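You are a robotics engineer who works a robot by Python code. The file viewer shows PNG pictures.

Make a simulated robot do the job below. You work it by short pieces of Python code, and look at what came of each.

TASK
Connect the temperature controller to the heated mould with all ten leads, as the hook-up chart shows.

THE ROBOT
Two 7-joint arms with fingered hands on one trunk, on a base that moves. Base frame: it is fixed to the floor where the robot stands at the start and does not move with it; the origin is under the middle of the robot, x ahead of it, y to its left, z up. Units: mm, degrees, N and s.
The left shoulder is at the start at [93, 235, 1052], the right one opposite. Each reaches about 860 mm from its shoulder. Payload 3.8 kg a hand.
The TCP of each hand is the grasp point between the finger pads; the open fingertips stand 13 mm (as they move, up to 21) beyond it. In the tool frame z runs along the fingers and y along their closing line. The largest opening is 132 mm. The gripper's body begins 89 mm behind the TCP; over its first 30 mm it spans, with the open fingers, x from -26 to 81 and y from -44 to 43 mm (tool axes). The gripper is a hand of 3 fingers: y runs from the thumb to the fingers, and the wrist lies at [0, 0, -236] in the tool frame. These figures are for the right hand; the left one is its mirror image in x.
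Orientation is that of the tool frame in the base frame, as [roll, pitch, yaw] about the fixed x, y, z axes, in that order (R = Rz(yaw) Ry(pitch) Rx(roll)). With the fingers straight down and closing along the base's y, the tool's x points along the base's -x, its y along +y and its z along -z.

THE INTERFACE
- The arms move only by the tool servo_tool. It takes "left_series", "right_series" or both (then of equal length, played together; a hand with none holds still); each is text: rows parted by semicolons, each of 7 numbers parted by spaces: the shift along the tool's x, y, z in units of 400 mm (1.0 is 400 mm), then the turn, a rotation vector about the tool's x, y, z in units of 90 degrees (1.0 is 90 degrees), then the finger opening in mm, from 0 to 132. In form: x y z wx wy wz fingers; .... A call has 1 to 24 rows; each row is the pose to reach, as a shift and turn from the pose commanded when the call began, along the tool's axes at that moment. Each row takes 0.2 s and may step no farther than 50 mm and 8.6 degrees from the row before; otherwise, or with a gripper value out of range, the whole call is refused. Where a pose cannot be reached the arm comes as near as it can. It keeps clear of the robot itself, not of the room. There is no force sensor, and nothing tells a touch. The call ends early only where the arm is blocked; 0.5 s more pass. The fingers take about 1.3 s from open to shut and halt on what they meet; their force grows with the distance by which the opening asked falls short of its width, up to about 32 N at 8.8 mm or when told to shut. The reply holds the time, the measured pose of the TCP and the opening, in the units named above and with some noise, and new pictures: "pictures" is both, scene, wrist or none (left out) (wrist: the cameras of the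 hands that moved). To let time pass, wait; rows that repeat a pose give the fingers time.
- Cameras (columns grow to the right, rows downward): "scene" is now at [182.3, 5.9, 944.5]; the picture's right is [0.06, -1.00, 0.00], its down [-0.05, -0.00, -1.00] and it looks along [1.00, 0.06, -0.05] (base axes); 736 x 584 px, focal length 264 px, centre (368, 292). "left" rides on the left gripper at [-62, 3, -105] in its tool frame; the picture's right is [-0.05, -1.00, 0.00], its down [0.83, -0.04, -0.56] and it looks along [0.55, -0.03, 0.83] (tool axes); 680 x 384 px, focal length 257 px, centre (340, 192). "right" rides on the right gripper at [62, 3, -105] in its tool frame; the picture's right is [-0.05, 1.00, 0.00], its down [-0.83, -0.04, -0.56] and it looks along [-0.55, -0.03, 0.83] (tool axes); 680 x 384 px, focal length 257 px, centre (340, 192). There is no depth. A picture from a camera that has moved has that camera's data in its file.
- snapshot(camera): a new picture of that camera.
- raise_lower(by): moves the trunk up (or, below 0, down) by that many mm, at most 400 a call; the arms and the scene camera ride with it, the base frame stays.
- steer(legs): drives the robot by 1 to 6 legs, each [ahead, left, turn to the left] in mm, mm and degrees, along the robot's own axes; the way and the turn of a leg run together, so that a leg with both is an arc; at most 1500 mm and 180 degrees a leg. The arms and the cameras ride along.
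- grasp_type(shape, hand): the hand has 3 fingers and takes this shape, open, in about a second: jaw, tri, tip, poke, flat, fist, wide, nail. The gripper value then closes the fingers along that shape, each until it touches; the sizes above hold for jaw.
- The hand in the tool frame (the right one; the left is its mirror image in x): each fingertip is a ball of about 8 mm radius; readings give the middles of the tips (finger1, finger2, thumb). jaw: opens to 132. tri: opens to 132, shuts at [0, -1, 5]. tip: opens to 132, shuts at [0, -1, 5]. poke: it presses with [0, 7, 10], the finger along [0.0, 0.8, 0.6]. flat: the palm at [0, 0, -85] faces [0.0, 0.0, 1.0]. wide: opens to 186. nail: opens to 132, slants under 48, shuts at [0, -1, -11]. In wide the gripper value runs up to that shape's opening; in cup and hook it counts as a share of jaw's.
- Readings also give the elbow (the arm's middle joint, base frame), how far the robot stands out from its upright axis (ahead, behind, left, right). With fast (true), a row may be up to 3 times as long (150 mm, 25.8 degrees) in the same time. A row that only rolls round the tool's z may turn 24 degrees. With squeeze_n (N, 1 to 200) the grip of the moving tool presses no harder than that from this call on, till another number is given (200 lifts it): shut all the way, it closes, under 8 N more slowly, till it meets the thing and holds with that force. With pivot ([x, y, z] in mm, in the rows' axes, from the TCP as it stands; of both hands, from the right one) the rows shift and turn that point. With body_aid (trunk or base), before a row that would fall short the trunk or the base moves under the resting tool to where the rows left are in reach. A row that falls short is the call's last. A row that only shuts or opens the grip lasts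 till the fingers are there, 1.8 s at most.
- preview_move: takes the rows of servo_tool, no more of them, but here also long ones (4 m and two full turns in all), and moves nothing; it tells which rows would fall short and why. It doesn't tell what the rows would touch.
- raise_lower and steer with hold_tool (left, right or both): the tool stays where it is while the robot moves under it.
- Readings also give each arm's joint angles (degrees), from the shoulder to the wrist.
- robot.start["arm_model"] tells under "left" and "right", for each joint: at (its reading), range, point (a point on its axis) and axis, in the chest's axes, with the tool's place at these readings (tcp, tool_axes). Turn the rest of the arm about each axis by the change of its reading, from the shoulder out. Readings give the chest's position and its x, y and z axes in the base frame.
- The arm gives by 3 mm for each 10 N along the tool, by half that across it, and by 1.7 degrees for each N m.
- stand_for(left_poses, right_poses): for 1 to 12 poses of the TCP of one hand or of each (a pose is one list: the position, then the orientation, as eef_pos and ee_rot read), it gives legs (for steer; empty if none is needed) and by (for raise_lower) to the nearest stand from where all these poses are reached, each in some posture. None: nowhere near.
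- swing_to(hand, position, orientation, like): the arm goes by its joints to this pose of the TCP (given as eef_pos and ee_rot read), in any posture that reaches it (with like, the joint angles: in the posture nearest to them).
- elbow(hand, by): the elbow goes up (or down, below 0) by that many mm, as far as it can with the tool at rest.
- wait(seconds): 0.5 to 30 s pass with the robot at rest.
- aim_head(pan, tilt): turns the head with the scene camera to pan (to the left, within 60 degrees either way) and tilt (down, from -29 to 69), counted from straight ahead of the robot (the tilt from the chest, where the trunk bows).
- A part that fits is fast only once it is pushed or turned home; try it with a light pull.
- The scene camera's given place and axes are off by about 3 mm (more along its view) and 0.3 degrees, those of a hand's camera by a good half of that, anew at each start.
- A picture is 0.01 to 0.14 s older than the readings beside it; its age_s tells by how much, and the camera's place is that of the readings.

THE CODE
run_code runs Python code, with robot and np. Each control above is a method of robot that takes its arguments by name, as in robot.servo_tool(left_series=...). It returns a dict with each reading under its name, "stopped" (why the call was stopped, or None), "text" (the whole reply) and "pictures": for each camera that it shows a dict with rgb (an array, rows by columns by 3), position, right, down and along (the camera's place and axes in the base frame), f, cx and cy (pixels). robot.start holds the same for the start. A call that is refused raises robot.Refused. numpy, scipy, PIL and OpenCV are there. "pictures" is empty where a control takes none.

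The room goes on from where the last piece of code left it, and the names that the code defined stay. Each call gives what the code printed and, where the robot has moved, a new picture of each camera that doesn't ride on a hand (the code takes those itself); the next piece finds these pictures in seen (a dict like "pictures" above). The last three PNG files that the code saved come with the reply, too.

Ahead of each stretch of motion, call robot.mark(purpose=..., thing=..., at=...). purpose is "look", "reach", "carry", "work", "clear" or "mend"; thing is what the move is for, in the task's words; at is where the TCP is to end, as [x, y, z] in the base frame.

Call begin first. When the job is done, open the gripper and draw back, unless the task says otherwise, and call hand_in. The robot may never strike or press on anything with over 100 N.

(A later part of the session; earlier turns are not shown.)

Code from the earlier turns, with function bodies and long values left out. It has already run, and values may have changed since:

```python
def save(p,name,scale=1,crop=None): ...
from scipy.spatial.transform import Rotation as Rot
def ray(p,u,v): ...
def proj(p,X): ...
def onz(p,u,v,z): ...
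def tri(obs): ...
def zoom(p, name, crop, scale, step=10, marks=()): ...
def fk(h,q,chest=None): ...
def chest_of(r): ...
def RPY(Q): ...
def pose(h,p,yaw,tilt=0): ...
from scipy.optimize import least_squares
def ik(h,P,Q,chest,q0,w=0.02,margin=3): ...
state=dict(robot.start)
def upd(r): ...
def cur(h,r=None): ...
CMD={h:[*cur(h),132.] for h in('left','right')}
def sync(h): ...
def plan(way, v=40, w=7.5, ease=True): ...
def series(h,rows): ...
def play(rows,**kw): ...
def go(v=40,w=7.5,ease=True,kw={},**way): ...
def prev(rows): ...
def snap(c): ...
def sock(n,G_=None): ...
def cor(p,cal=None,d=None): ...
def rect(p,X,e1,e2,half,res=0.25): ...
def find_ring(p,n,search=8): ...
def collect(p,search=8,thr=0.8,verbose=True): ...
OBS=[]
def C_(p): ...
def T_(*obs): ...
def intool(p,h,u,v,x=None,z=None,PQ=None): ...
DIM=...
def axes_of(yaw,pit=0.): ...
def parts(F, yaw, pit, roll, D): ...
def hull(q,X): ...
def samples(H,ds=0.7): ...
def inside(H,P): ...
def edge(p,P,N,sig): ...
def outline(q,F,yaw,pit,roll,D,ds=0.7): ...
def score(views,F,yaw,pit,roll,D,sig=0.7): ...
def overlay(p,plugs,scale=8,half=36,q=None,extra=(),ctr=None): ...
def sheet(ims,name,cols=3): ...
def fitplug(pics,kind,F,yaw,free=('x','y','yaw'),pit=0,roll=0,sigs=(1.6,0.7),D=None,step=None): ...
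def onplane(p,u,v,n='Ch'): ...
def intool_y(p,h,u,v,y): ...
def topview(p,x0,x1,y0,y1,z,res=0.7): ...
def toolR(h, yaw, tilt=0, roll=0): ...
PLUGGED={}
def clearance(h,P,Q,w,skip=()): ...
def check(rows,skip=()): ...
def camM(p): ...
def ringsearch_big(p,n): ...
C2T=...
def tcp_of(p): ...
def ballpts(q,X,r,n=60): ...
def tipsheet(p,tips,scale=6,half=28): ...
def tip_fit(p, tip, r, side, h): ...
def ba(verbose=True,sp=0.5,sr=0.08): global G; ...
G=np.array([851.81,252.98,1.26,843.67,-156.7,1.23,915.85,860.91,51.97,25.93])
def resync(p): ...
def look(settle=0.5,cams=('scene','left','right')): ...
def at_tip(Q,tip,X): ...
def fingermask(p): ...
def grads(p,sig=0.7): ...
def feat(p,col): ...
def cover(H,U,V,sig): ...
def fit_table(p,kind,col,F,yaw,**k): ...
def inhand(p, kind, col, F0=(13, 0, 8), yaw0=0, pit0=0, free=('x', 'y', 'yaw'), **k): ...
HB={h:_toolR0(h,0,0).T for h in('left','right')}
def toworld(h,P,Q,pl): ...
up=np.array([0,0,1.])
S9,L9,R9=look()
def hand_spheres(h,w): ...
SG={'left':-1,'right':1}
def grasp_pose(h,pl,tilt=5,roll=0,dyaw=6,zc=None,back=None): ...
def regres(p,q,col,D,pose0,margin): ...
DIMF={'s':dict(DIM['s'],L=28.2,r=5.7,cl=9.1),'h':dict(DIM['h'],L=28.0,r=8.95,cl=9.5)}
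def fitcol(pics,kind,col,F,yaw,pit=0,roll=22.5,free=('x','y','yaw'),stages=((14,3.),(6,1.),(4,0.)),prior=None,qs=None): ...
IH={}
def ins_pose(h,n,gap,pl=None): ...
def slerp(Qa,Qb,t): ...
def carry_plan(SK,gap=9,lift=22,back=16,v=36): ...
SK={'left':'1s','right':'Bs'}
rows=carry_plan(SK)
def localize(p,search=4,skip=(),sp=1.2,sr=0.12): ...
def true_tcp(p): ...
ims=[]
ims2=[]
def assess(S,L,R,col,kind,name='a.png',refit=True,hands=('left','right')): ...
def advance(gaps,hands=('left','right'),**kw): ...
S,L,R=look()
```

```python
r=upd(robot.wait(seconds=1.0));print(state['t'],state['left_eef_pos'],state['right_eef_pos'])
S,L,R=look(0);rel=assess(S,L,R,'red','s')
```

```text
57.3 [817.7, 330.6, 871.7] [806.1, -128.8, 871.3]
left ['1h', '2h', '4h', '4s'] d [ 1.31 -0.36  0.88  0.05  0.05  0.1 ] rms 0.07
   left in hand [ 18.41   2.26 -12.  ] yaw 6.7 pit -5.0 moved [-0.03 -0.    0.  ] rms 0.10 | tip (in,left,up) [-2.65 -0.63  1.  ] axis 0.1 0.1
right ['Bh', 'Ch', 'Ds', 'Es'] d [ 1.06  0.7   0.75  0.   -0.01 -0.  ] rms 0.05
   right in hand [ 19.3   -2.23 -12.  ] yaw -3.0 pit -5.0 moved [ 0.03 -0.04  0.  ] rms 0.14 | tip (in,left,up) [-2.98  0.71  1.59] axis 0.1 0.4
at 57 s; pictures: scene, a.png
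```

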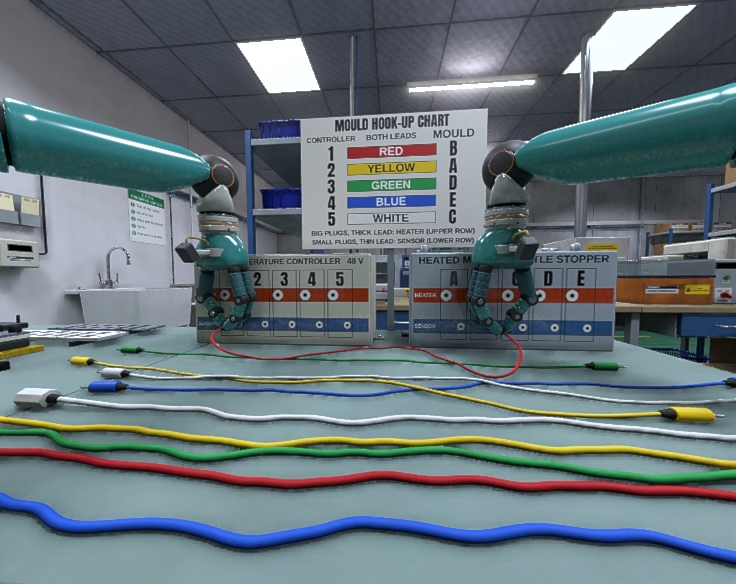

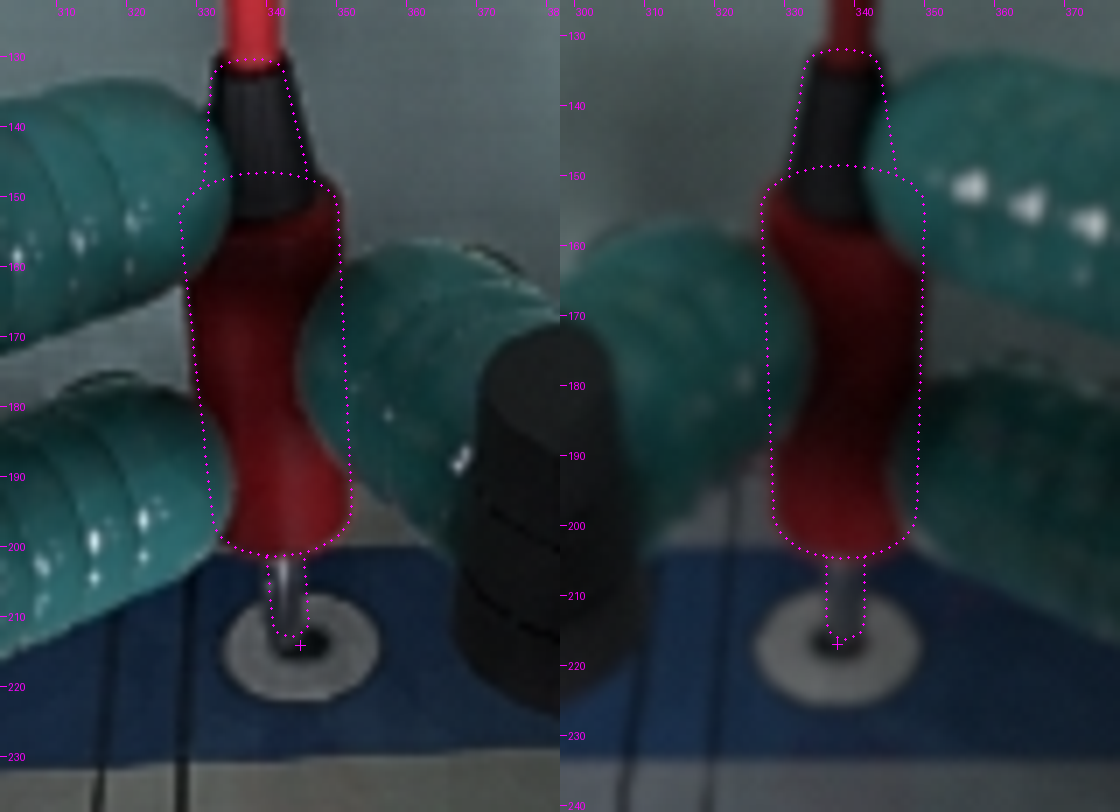

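```python
def advance(gaps,hands=('left','right'),gain=1.0,rel=None,**kw):
    rows={}
    for h in hands:
        X,nr,lf=sock(SK[h]);off=(1-gain)*(rel[h][1]*lf+rel[h][2]*up) if rel else 0
        rows[h]=[(ins_pose(h,SK[h],g)[0]+off,ins_pose(h,SK[h],g)[1],0) for g in gaps]
    return play(rows,**kw)
advance([2,0.5,-3],gain=0.8,rel=rel)
S,L,R=look(0.2);rel=assess(S,L,R,'red','s')
```

```text
left rows 3 pos [823.2 332.3 870.4] err [-0.14  1.18 -0.15] rot err [-0.06  0.18 -0.18] w 3.5 q [110.  67. -71.  77.  92. -89. -63.]
right rows 3 pos [ 811.7 -128.4  870.7] err [-1.53  0.79  0.1 ] rot err [ 0.25  0.3  -0.28] w 4.3 q [112.  58. -69.  80.  89. -92. -43.]
left ['2h', '4h', '4s'] d [ 1.45  0.29 -1.19  0.03 -0.01  0.04] rms 0.06
   left in hand [ 18.25   1.95 -12.  ] yaw 5.9 pit -5.0 moved [-0.15 -0.31  0.  ] rms 0.10 | tip (in,left,up) [ 2.06  0.28 -0.06] axis -1.0 -0.2
right ['Bh', 'Ch', 'Ds', 'Es'] d [ 1.09 -0.86  0.45  0.03 -0.04 -0.  ] rms 0.06
   right in hand [ 19.04  -1.87 -12.  ] yaw -1.8 pit -5.0 moved [-0.27  0.36  0.  ] rms 0.13 | tip (in,left,up) [1.71 0.25 0.44] axis 1.0 -0.3
at 58 s; pictures: scene, a.png
```

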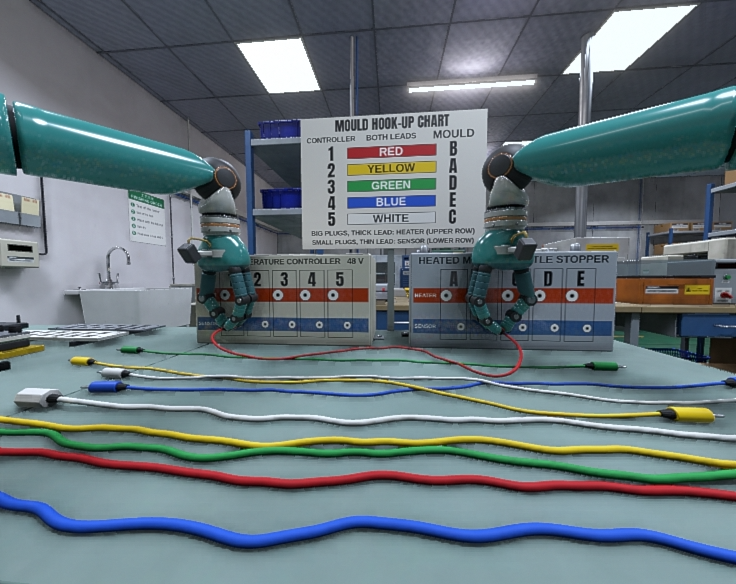

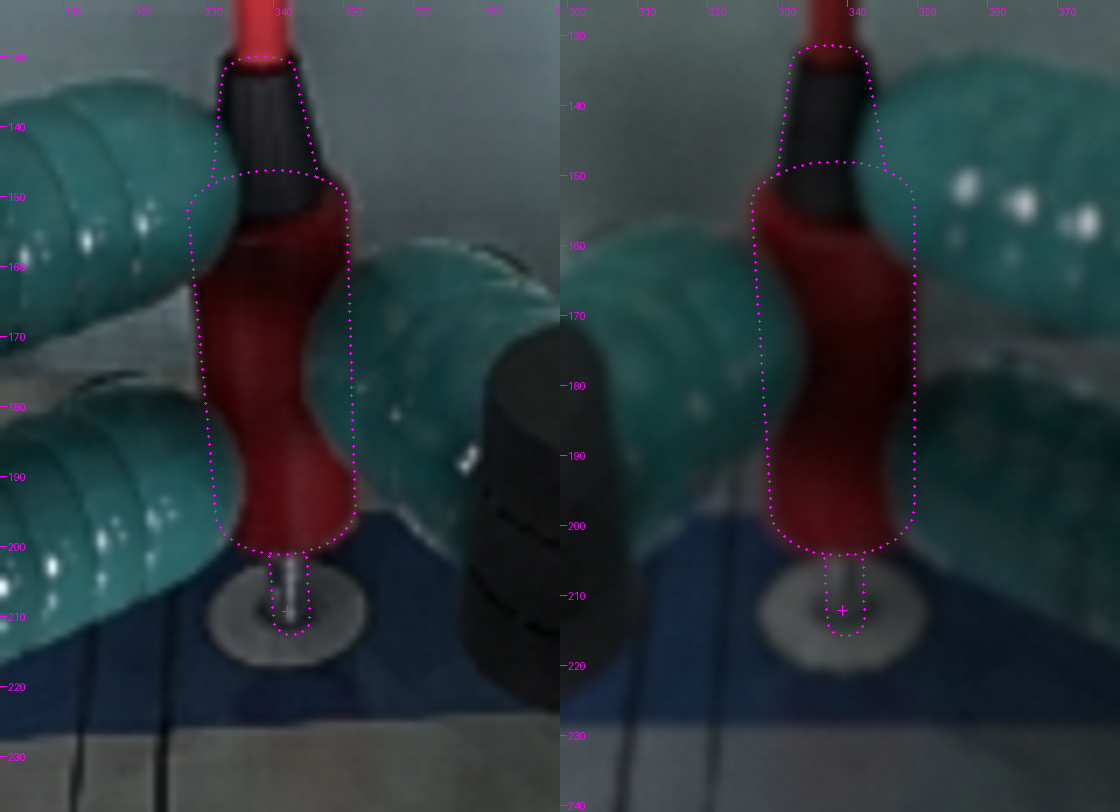

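```python
def push(ds,hands=('left','right'),w=0,**kw):
    rows={h:[(CMD[h][0]+sock(SK[h])[1]*(d[h] if isinstance(d,dict) else d),CMD[h][1],w) for d in ds] for h in hands};return play(rows,**kw)
push([3,6,9,11.5,13]);print(state['left_fingertips'],state['right_fingertips'])
S,L,R=look(0.2);rel=assess(S,L,R,'red','s');zoom(S,'b.png',(190,300,540,380),4,20)
```

```text
left rows 5 pos [833.5 331.4 872.6] err [-2.15 -0.4   2.16] rot err [-0.11 -0.17  0.06] w 2.6 q [113.  66. -75.  73.  94. -88. -65.]
right rows 5 pos [ 824.3 -130.3  872.8] err [-0.97 -0.4   1.89] rot err [ 0.1  -0.09 -0.1 ] w 3.7 q [113.  56. -70.  76.  90. -91. -46.]
[[-11.5, 9.6, 5.2], [11.9, 6.6, 4.4], [-0.2, -7.2, 2.3]] [[11.9, 5.5, 4.4], [-11.8, 7.0, 4.3], [-0.2, -10.5, 3.5]]
left ['2h', '3s', '4s'] d [ 1.45 -0.16  0.14 -0.01 -0.02 -0.05] rms 0.04
   left in hand [ 10.3    1.87 -12.  ] yaw 6.5 pit -5.0 moved [-7.96 -0.08  0.  ] rms 0.11 | tip (in,left,up) [5.89 0.66 1.47] axis -0.3 -0.2
right ['Ch', 'Dh', 'Ds', 'Es'] d [-0.22 -0.37 -0.1   0.06 -0.03  0.04] rms 0.08
   right in hand [  9.93  -3.19 -12.  ] yaw -4.2 pit -5.0 moved [-9.11 -1.32  0.  ] rms 0.14 | tip (in,left,up) [ 6.44 -1.81  1.15] axis -1.7 -0.3
at 60 s; pictures: scene, a.png, b.png
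```

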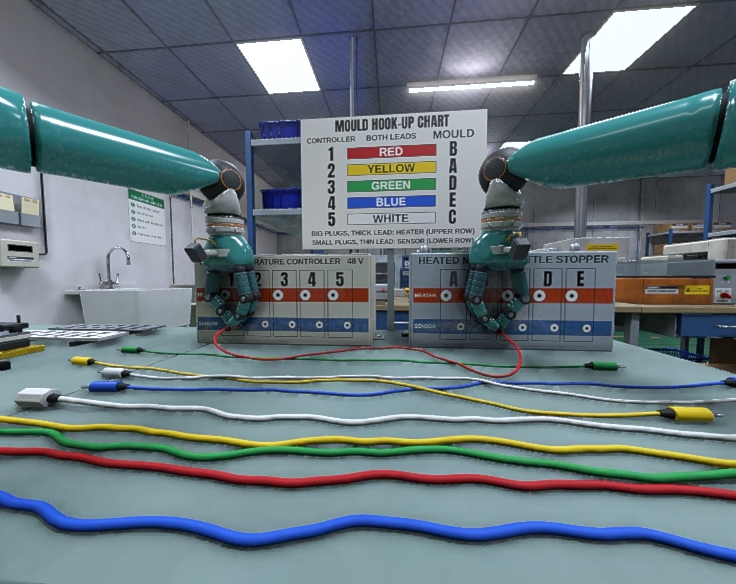

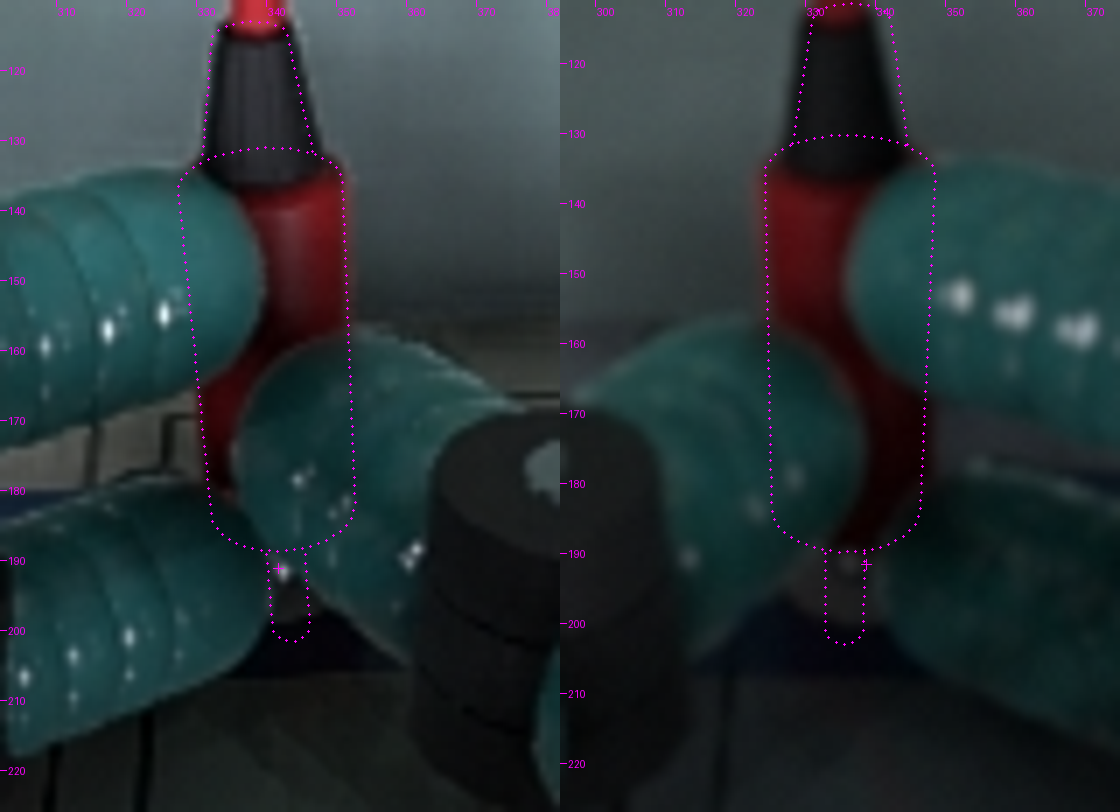

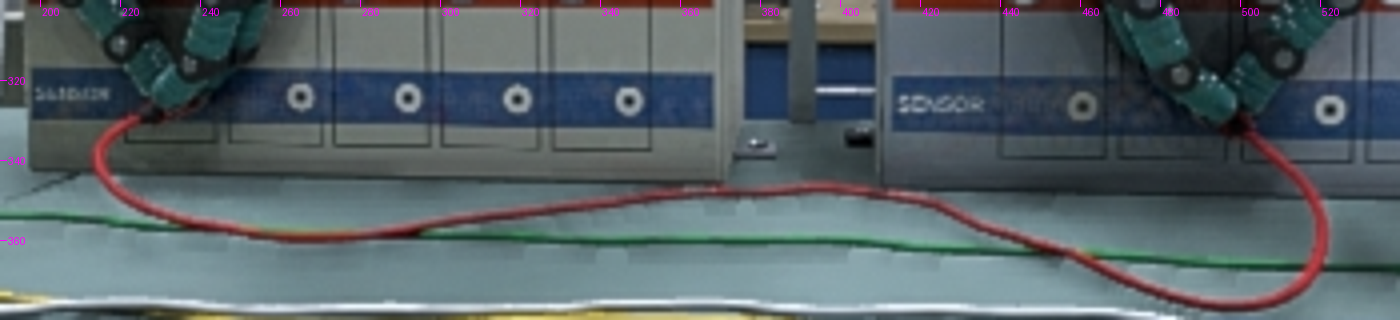

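```python
robot.mark(purpose='mend',thing='red sensor lead: grip the plugs level to push them home',at=[817,-129,864])
def grip_on(h,n,depth,kind='s',Fx=19.6,Fz=-6.0,dyaw=5.):
    pl=(np.array([Fx,-SG[h]*(0.5+Fx*np.tan(np.radians(dyaw))),Fz]),-SG[h]*dyaw,-5,22.5,DIM[kind]);return ins_pose(h,n,-depth,pl),pl
rows={}
for h in SK:
    (P,Q),pl=grip_on(h,SK[h],7.2);P0,Q0,_=CMD[h];nr=sock(SK[h])[1]
    rows[h]=[(P0-nr*1.5,Q0,18),((P0+P)/2+up*1.5,Q,18),(P,Q,18)]
play(rows)
S,L,R=look(0.3)
def seat(p,n,col,d0=10,show=True):
    # how deep the pin sits, taking the pin to be on the socket's axis at the hole
    kind=n[1];X,nr,lf=sock(n);q=C_(p);D=DIMF[kind];pin=DIM[kind]['pin'];ys=np.degrees(np.arctan2(nr[1],nr[0]))
    def pose(x): return X-axes_of(ys+x[1],x[2])[0]*(pin-x[0]),ys+x[1],x[2],22.5
    x=np.array([d0,0.,0.])
    for mg,sg in((12,2.5),(6,1.),(4,0.)):
        rs=regres(p,q,col,D,pose(x),mg);f=lambda x:np.r_[rs(pose(x),sg),x[2]*1.0]
        s=least_squares(f,x,jac=lambda x:np.array([(f(x+e)-f(x-e))/0.1 for e in np.eye(3)*0.05]).T,max_nfev=15);x=s.x
    return x,pose(x)+(DIM[kind],)
def seats(L,R,col,d0=10,name='a.png',hands=('left','right')):
    ims=[];out={}
    for p in(L,R):
        h=p['cam']
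        if h not in hands: continue
        localize(p,skip=(SK[h],));x,w=seat(p,SK[h],col,d0);P,Q=true_tcp(p);W=Q@HB[h];CMD[h][0],CMD[h][1]=P,Q;out[h]=x[0]
        print('  ',h,SK[h],'depth %.1f of %.0f, yaw %.1f, pitch %.1f'%(x[0],w[4]['pin'],x[1],x[2]),'F in hand',W.T@(w[0]-P))
        ims.append(overlay(p,[w],7,(40,58),extra=[proj(C_(p),sock(SK[h])[0])],ctr=proj(C_(p),w[0])-[0,18]))
    sheet(ims,name,2);return out
dep=seats(L,R,'red',7)
```

```text
left rows 3 pos [828.2 331.6 862.2] err [ 1.31  0.83 -2.07] rot err [ 0.26 -0.05 -0.27] w 19.2 q [112.  67. -75.  76.  93. -87. -62.]
right rows 3 pos [ 819.1 -128.5  863.4] err [ 1.49  1.66 -0.87] rot err [-0.05 -0.22  0.26] w 19.9 q [112.  57. -70.  79.  89. -90. -47.]
left ['2h', '4s'] d [ 1.27  1.54  0.6  -0.01  0.11  0.06] rms 0.05
   left 1s depth 7.4 of 13, yaw -0.7, pitch 0.9 F in hand [18.9   1.68 -3.35]
right ['Bh', 'Ch', 'Dh', 'Ds', 'Es'] d [ 0.7  -0.67  0.33  0.08 -0.07 -0.07] rms 0.37
   right Bs depth 7.6 of 13, yaw 0.2, pitch 1.2 F in hand [17.88 -3.23 -4.66]
at 61 s; pictures: scene, a.png
```

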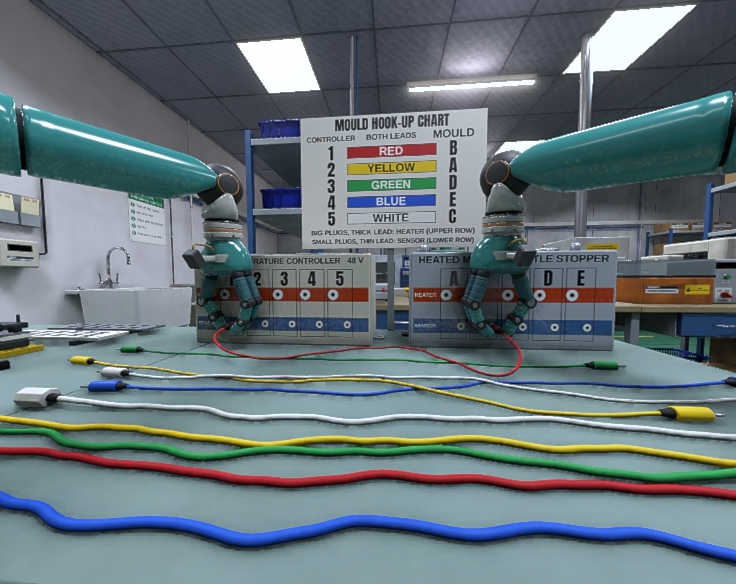

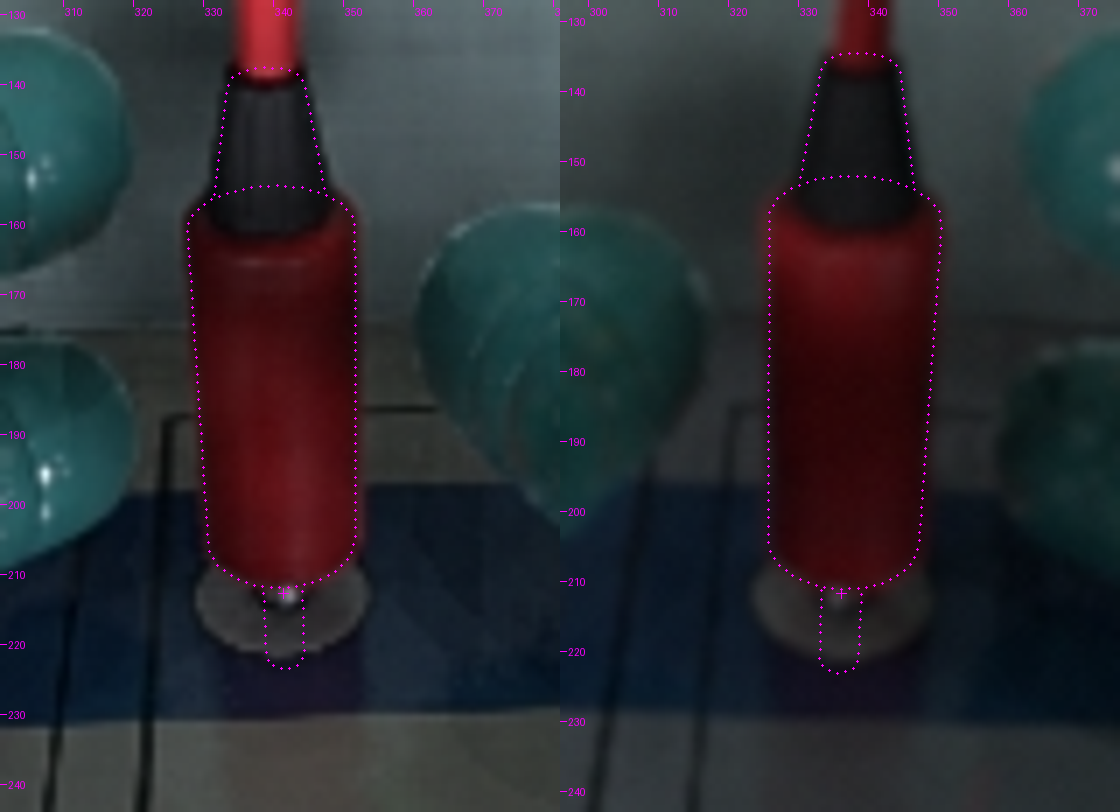

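```python
rows={}
for h in SK:
    (P,Q),pl=grip_on(h,SK[h],dep[h],Fx=20,Fz=-5.0);rows[h]=[(P,Q,18),(P,Q,0)]
play(rows,squeeze_n=200);print(state['left_fingertips'],state['right_fingertips'])
S,L,R=look(0.1);dep=seats(L,R,'red',7.5,'b.png')
robot.mark(purpose='work',thing='red sensor lead: press the plugs home',at=[824,-129,864])
push([2,4,6,7.5]);print(state['left_fingertips'],state['right_fingertips'])
S,L,R=look(0.1);dep=seats(L,R,'red',11)
```

```text
left rows 2 pos [826.5 330.  864.2] err [-0.32 -0.77  0.96] rot err [-0.24  0.01  0.29] w 8.5 q [112.  67. -74.  76.  94. -87. -61.]
right rows 2 pos [ 816.6 -131.8  863.1] err [-1.09 -1.64 -0.14] rot err [ 0.01  0.38 -0.03] w 7.4 q [112.  57. -70.  79.  89. -90. -46.]
[[-12.0, 10.1, 4.0], [12.7, 10.0, 5.6], [-0.3, -10.7, 3.3]] [[12.0, 10.0, 5.6], [-12.3, 10.6, 4.0], [-0.3, -10.4, 2.5]]
left ['2h', '3s', '4s'] d [ 1.36  0.36 -0.    0.01  0.07  0.06] rms 0.08
   left 1s depth 7.9 of 13, yaw 2.3, pitch 0.3 F in hand [19.97  2.24 -5.61]
right ['Bh', 'Ch', 'Dh', 'Ds', 'Es'] d [-0.49 -0.41  0.64  0.1  -0.01  0.06] rms 0.33
   right Bs depth 8.8 of 13, yaw -2.3, pitch 0.2 F in hand [22.28 -1.5  -4.53]
left rows 4 pos [829.2 330.4 864.4] err [-5.52  0.08  0.57] rot err [0.02 0.38 0.13] w 8.7 q [112.  66. -74.  74.  94. -87. -62.]
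right rows 4 pos [ 816.7 -130.6  861.8] err [-7.56  0.4  -0.97] rot err [-0.01 -0.13  0.05] w 7.4 q [112.  56. -70.  78.  89. -91. -47.]
[[-12.0, 10.1, 4.0], [12.7, 10.0, 5.6], [-0.3, -10.7, 3.3]] [[12.0, 10.0, 5.6], [-12.3, 10.6, 4.0], [-0.3, -10.4, 2.5]]
left ['2h', '3s', '4s'] d [ 1.65 -0.01 -0.35  0.01  0.03  0.04] rms 0.05
   left 1s depth 9.3 of 13, yaw 2.6, pitch 0.4 F in hand [19.92  2.27 -5.8 ]
right ['Bh', 'Ch', 'Dh', 'Ds', 'Es'] d [-0.41  0.73 -0.04  0.07 -0.03  0.04] rms 0.34
   right Bs depth 9.1 of 13, yaw -2.7, pitch 0.2 F in hand [21.67 -1.7  -4.47]
at 64 s; pictures: scene, b.png, a.png
```

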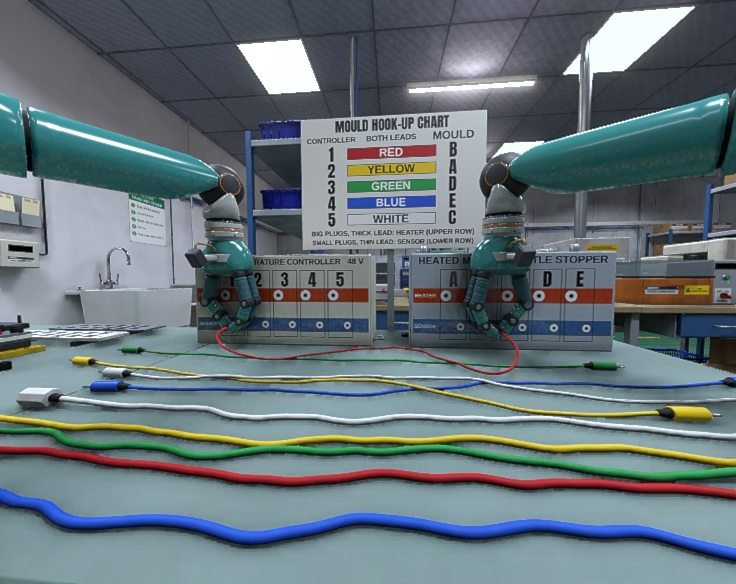

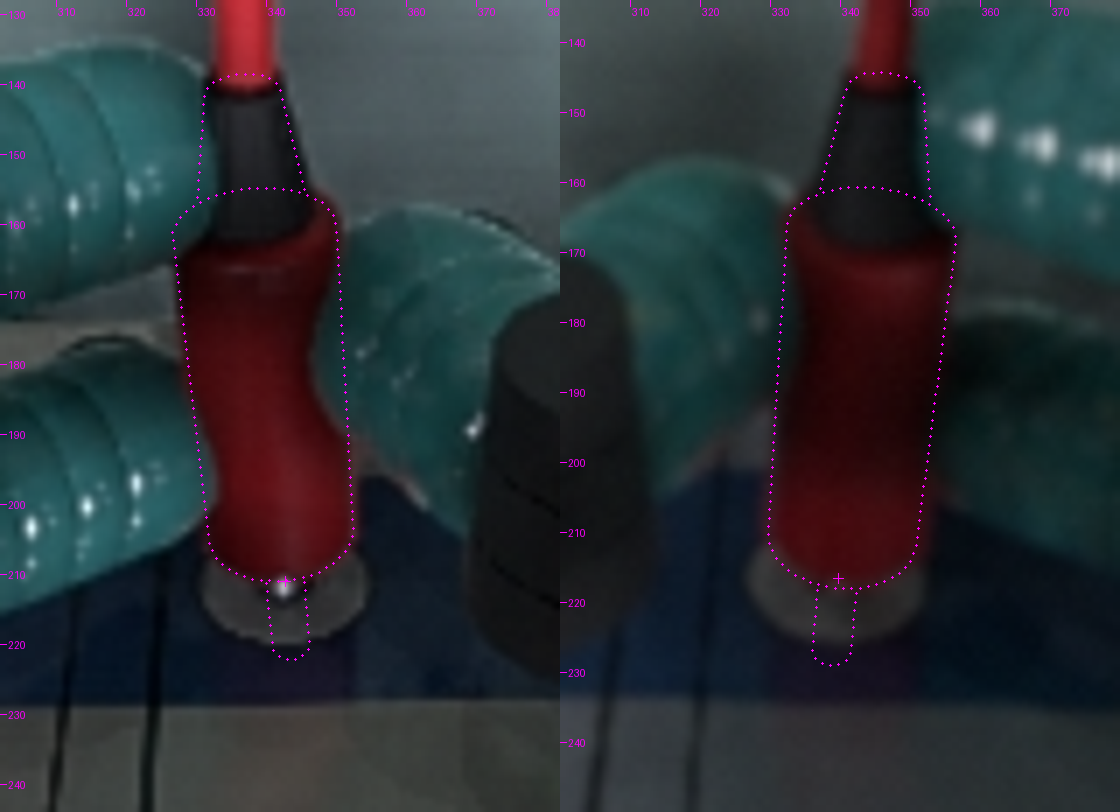

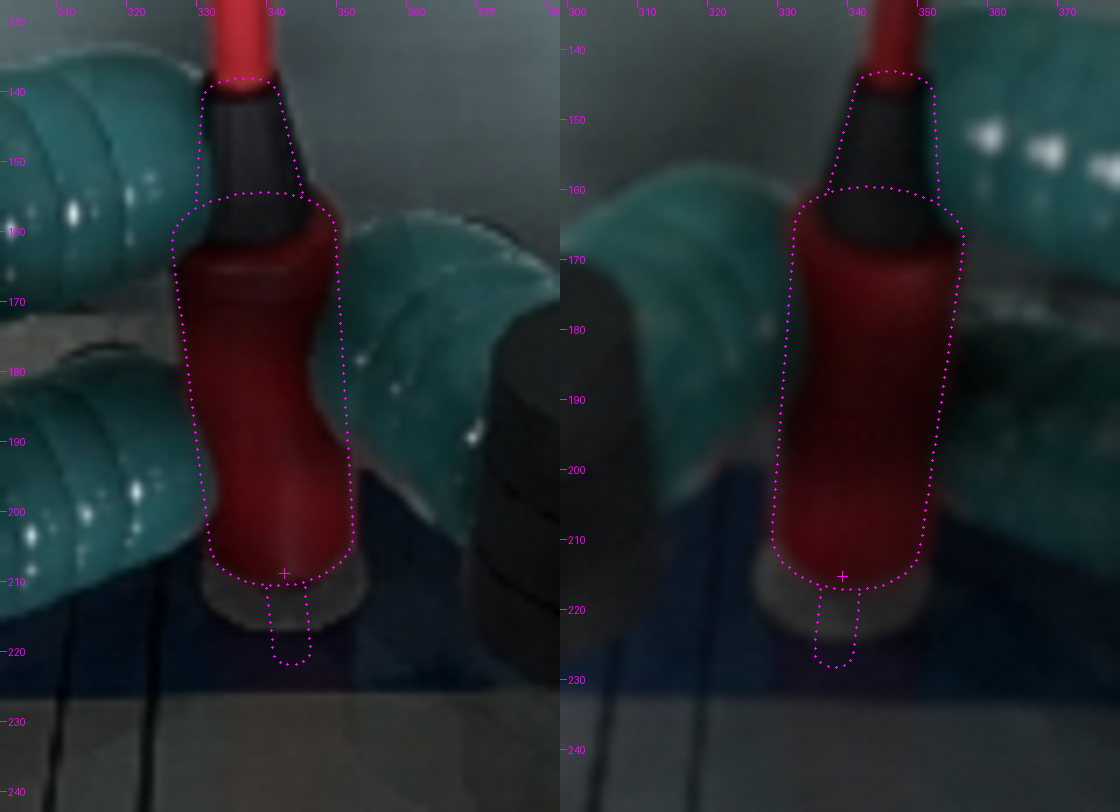

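```python
print(S['position'],S9['position'])
push([{'left':-3,'right':-3.5},{'left':-6.3,'right':-7.3}])
S,L,R=look(0.2);print(S['position']);dep=seats(L,R,'red',9)
zoom(L,'b.png',(0,170,680,384),2,20);zoom(R,'c.png',(0,170,680,384),2,20)
```

```text
[373.3  55.6 948. ] [375.1  55.7 945.6]
left rows 2 pos [828.9 330.6 864.1] err [ 6.46  0.04 -0.05] rot err [-0.2  -0.25 -0.04] w 8.7 q [111.  67. -74.  76.  93. -87. -62.]
right rows 2 pos [ 816.9 -131.2  862.9] err [ 6.53 -0.68  0.13] rot err [-0.06 -0.48 -0.15] w 7.4 q [112.  57. -70.  80.  89. -90. -46.]
[375.5  55.7 947.7]
left ['2h', '3s', '4s'] d [ 0.21  0.42  0.36 -0.    0.05  0.05] rms 0.03
   left 1s depth 9.2 of 13, yaw 2.2, pitch 0.6 F in hand [20.22  2.13 -5.68]
right ['Bh', 'Ch', 'Dh', 'Ds', 'Es'] d [ 0.78  0.55 -0.14  0.1  -0.    0.04] rms 0.35
   right Bs depth 9.4 of 13, yaw -2.4, pitch 0.3 F in hand [22.2  -1.48 -4.44]
at 65 s; pictures: scene, a.png, b.png, c.png
```

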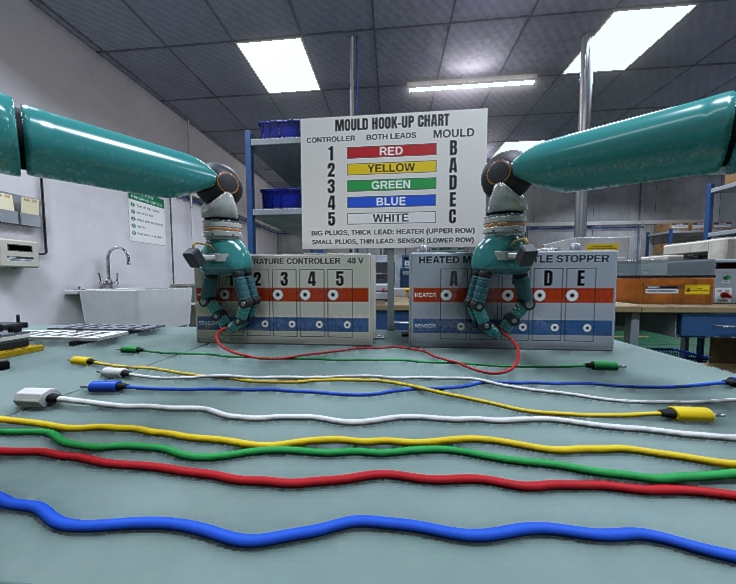

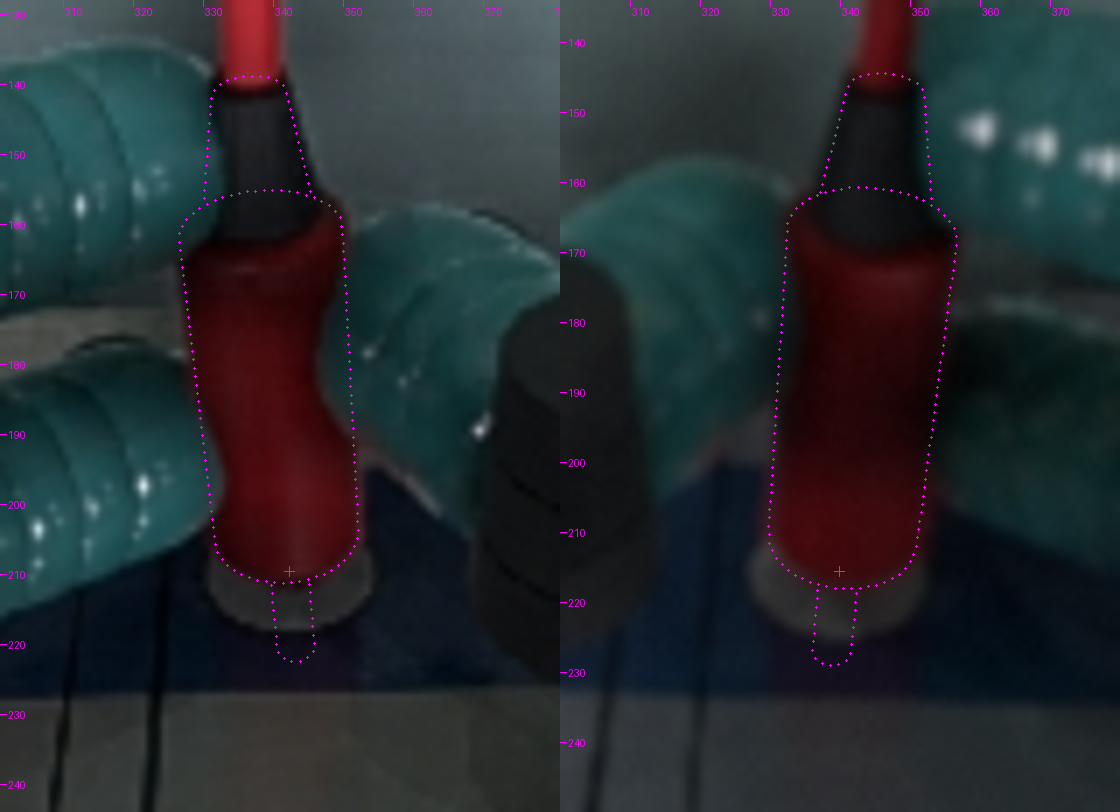

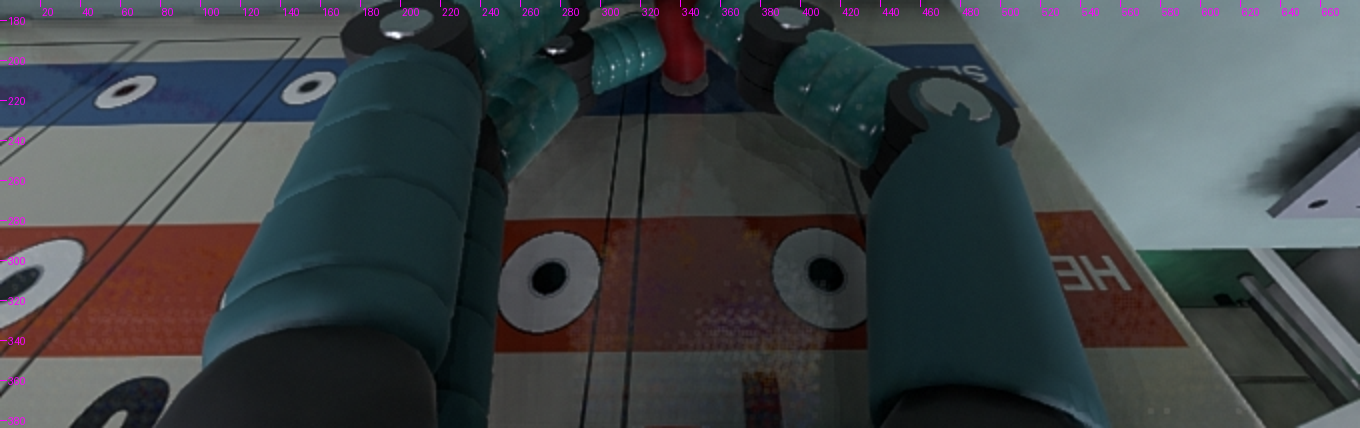

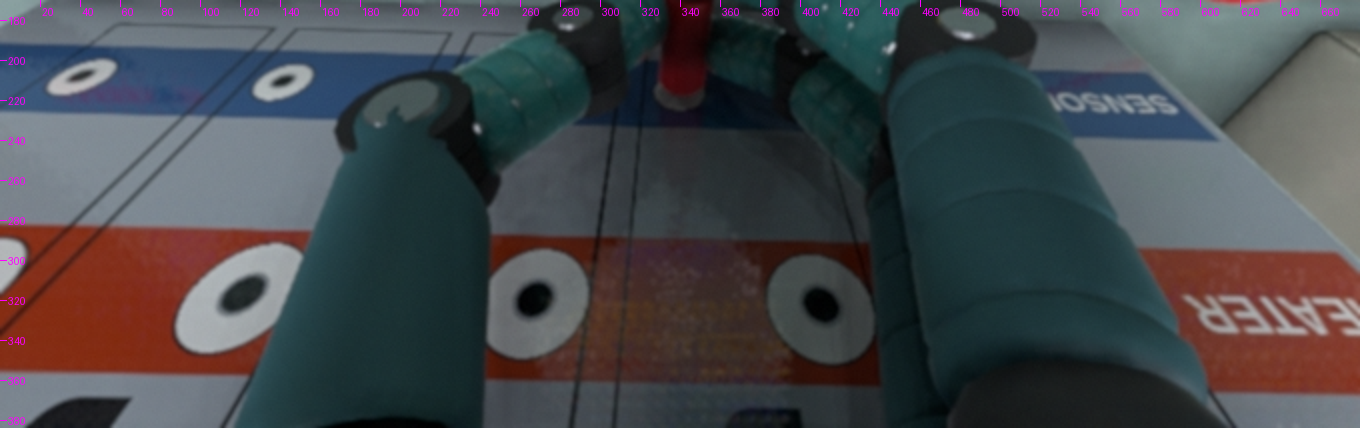

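```python
robot.mark(purpose='work',thing='red sensor lead: light pull on both plugs',at=[813,-131,863])
push([0,0],squeeze_n=3);print(state['left_fingertips'],state['right_fingertips'])
S,L,R=look(0.1);dep=seats(L,R,'red',9,'b.png')
push([-2,-4],squeeze_n=3);print(state['left_fingertips'],state['right_fingertips'])
S,L,R=look(0.1);dep=seats(L,R,'red',8)
```

```text
left rows 2 pos [828.8 330.5 864.4] err [ 0.48 -0.13  0.55] rot err [-0.13  0.14 -0.05] w 8.4 q [111.  67. -74.  76.  93. -87. -62.]
right rows 2 pos [ 816.7 -131.2  863.2] err [-0.76 -0.31  0.69] rot err [-0.1  -0.01  0.07] w 6.4 q [112.  57. -70.  80.  89. -90. -46.]
[[-12.0, 10.8, 4.8], [11.5, 11.4, 4.6], [0.0, -13.5, 4.6]] [[11.7, 10.8, 5.6], [-12.1, 12.1, 4.2], [-0.2, -12.2, 4.2]]
left ['2h', '3s', '4s'] d [ 0.28  0.38  0.4  -0.    0.05  0.05] rms 0.06
   left 1s depth 9.0 of 13, yaw 1.9, pitch 0.9 F in hand [19.99  2.22 -5.96]
right ['Bh', 'Ch', 'Dh', 'Ds', 'Es'] d [ 0.76  0.48 -0.13  0.09 -0.01  0.04] rms 0.35
   right Bs depth 8.8 of 13, yaw -1.6, pitch 0.8 F in hand [21.76 -1.5  -4.72]
left rows 2 pos [825.4 330.2 863. ] err [ 1.15 -0.42 -1.12] rot err [-0.13  0.06 -0.01] w 7.9 q [111.  68. -74.  77.  93. -87. -61.]
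right rows 2 pos [ 814.1 -131.1  863.2] err [ 0.86 -0.32  0.42] rot err [-0.1  -0.09  0.14] w 7.1 q [112.  58. -70.  81.  89. -90. -45.]
[[-12.0, 10.8, 4.8], [11.5, 11.4, 4.6], [0.0, -13.5, 4.6]] [[12.4, 12.3, 5.5], [-12.1, 12.1, 4.2], [-0.2, -12.2, 4.2]]
left ['2h', '4s'] d [ 2.56 -0.19  0.45  0.02  0.07  0.04] rms 0.03
   left 1s depth 9.0 of 13, yaw 2.2, pitch 0.9 F in hand [22.69  3.05 -5.12]
right ['Bh', 'Ch', 'Ds', 'Es'] d [ 0.43 -0.6   2.17 -0.    0.09  0.02] rms 0.08
   right Bs depth 7.1 of 13, yaw -2.0, pitch 0.8 F in hand [22.92 -1.62 -5.05]
at 66 s; pictures: scene, b.png, a.png
```

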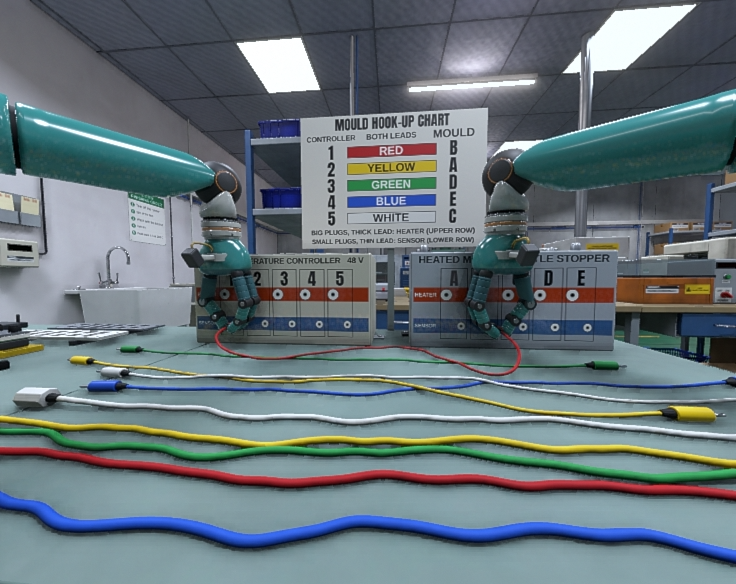

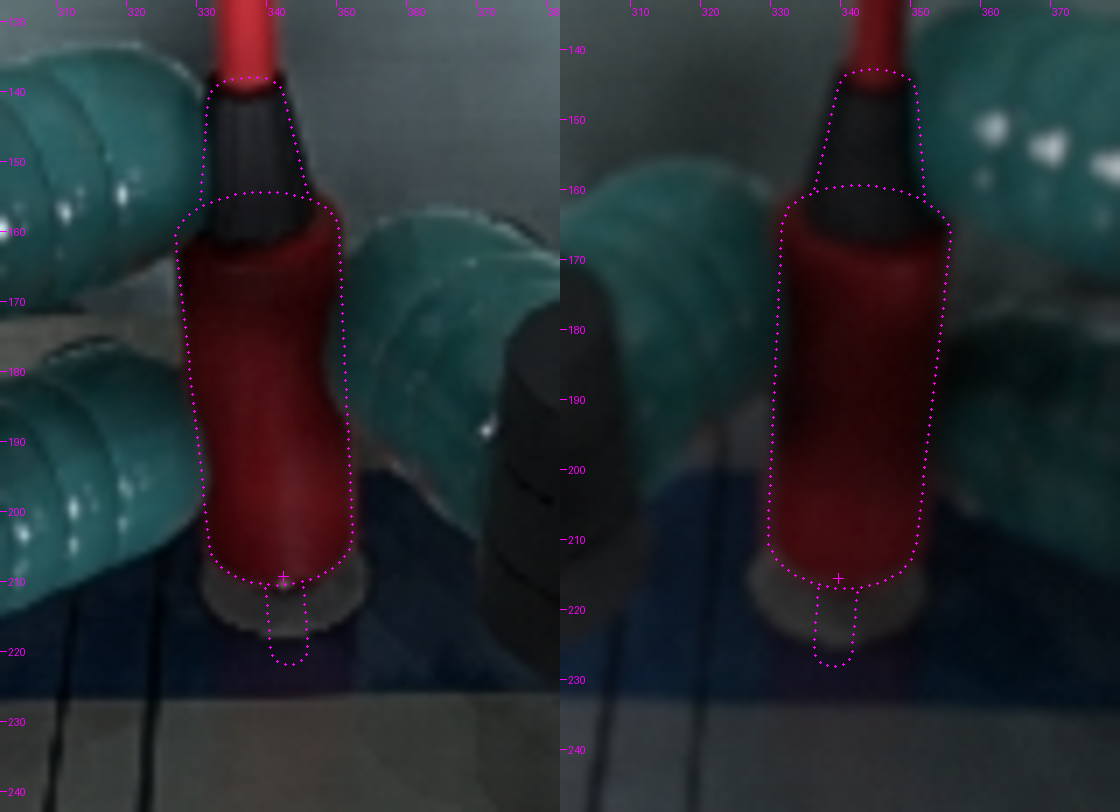

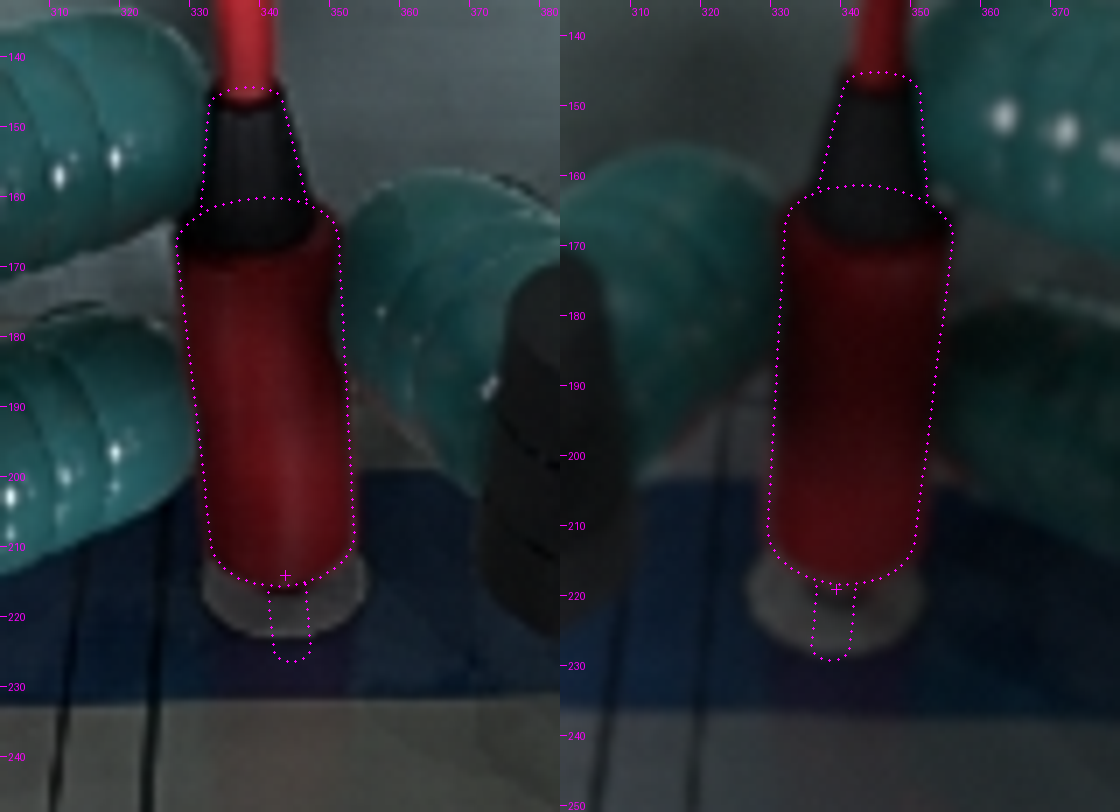

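```python
robot.mark(purpose='work',thing='red sensor lead: press the mould-end plug home again',at=[823,-131,864])
h='right';(P,Q),pl=grip_on(h,SK[h],7.1,Fx=18.8,Fz=-5.5,dyaw=4.);P0=CMD[h][0]
play({h:[(P0,CMD[h][1],15),(P,Q,15),(P,Q,0)]},squeeze_n=14)
S,L,R=look(0.1);dep=seats(L,R,'red',7.5,'b.png',hands=(h,))
X,nr,lf=sock(SK[h]);P,Q,_=CMD[h]
def about(P,Q,X,yaw=0,pit=0,lf=None):
    M=Rot.from_rotvec(np.radians(yaw)*up).as_matrix()@Rot.from_rotvec(np.radians(pit)*lf).as_matrix();return X+M@(P-X),M@Q
rows=[about(P+nr*d,Q,X+nr*4,y,t,lf)+(0,) for d,y,t in[(2,0,0),(4,0,0),(5,2,0),(5.5,-2,0),(6,0,0)]]
play({h:rows},squeeze_n=14)
S,L,R=look(0.1);dep=seats(L,R,'red',9,hands=(h,))
```

```text
right rows 3 pos [ 815.9 -129.9  863. ] err [-2.48  0.27 -0.85] rot err [-0.16  0.18 -0.24] w 8.6 q [112.  57. -70.  80.  89. -91. -45.]
right ['Bh', 'Ch', 'Ds', 'Es'] d [ 1.15 -0.53 -0.93 -0.02 -0.02 -0.05] rms 0.07
   right Bs depth 6.7 of 13, yaw -2.0, pitch 0.4 F in hand [20.65 -1.14 -5.34]
right rows 5 pos [ 818.2 -131.1  863.3] err [-3.98 -0.3  -0.22] rot err [-0.18  0.47  0.14] w 7.6 q [112.  56. -70.  78.  89. -91. -46.]
right ['Ch', 'Dh', 'Ds', 'Es'] d [-0.89  1.18  0.81  0.09 -0.06  0.09] rms 0.18
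   right Bs depth 7.8 of 13, yaw -2.4, pitch 0.6 F in hand [18.97 -1.26 -3.88]
at 70 s; pictures: scene, b.png, a.png
```

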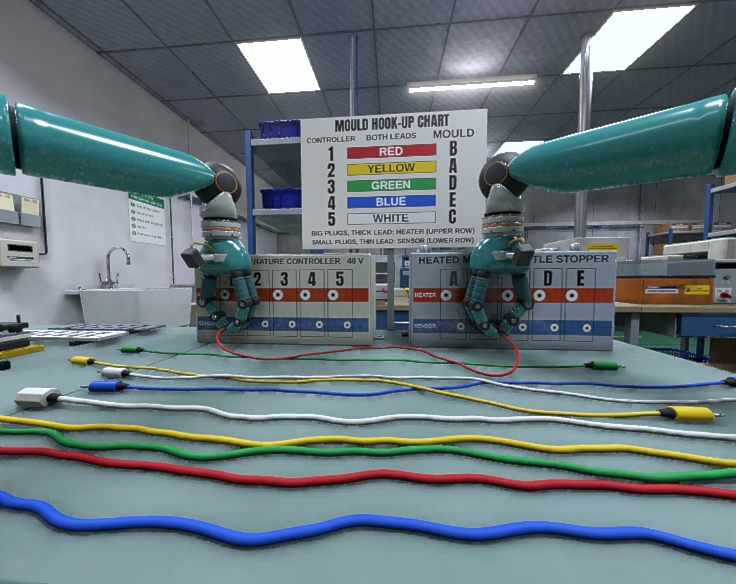

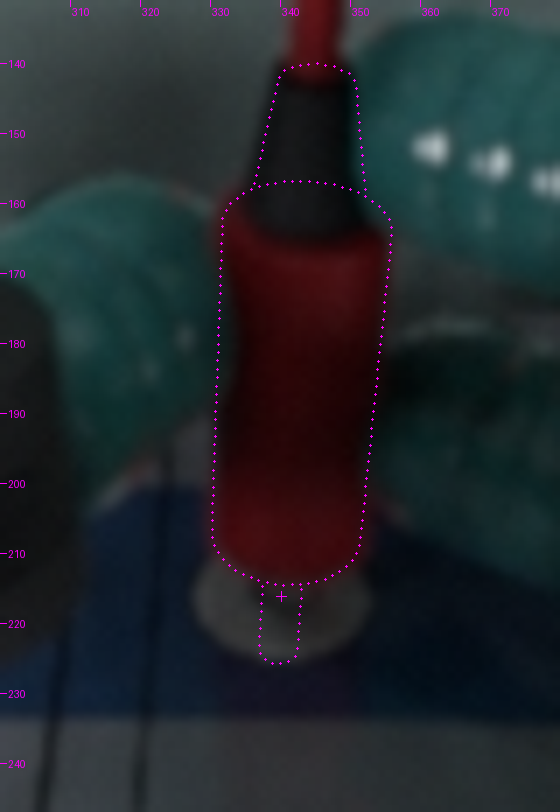

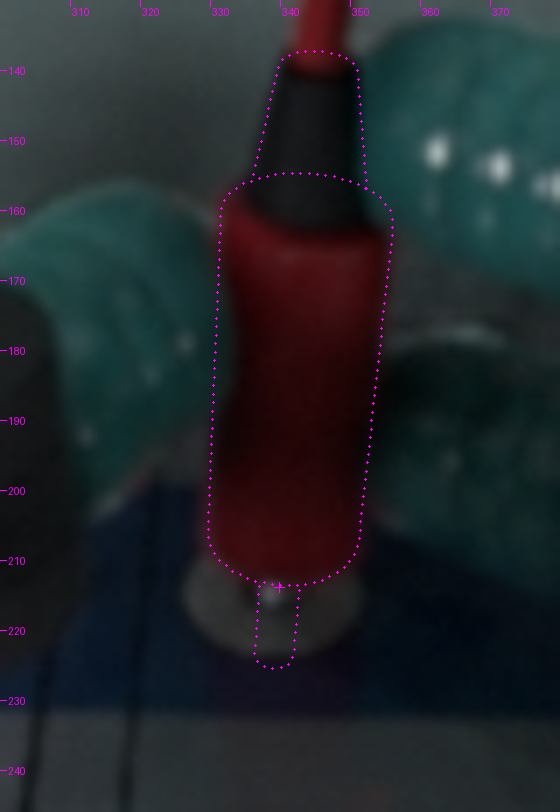

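```python
P,Q,_=CMD[h]
rows=[about(P+nr*d+up*z,Q,X-nr*10,y,0,lf)+(0,) for d,z,y in[(0,.5,2.5),(0.5,1,5),(1,1,7)]]
play({h:rows},squeeze_n=14)
S,L,R=look(0.1);dep=seats(L,R,'red',9,hands=(h,));print(state['right_fingertips'],(true_tcp(R)[0]-X)@np.array([nr,lf,up]).T)
```

```text
right rows 3 pos [ 820.3 -132.2  863.3] err [ 0.12 -0.07 -0.15] rot err [ 0.26 -0.32  0.24] w 8.6 q [111.  57. -69.  78.  89. -91. -53.]
right ['Bh', 'Dh', 'Ds'] d [ 0.53  1.03  0.32 -0.01 -0.03 -0.08] rms 0.03
   right Bs depth 9.1 of 13, yaw 2.4, pitch 0.8 F in hand [19.58 -2.05 -5.1 ]
[[11.8, 12.4, 5.0], [-12.8, 10.2, 4.0], [0.9, -10.9, 3.5]] [-23.85  -1.89   3.49]
at 71 s; pictures: scene, a.png
```

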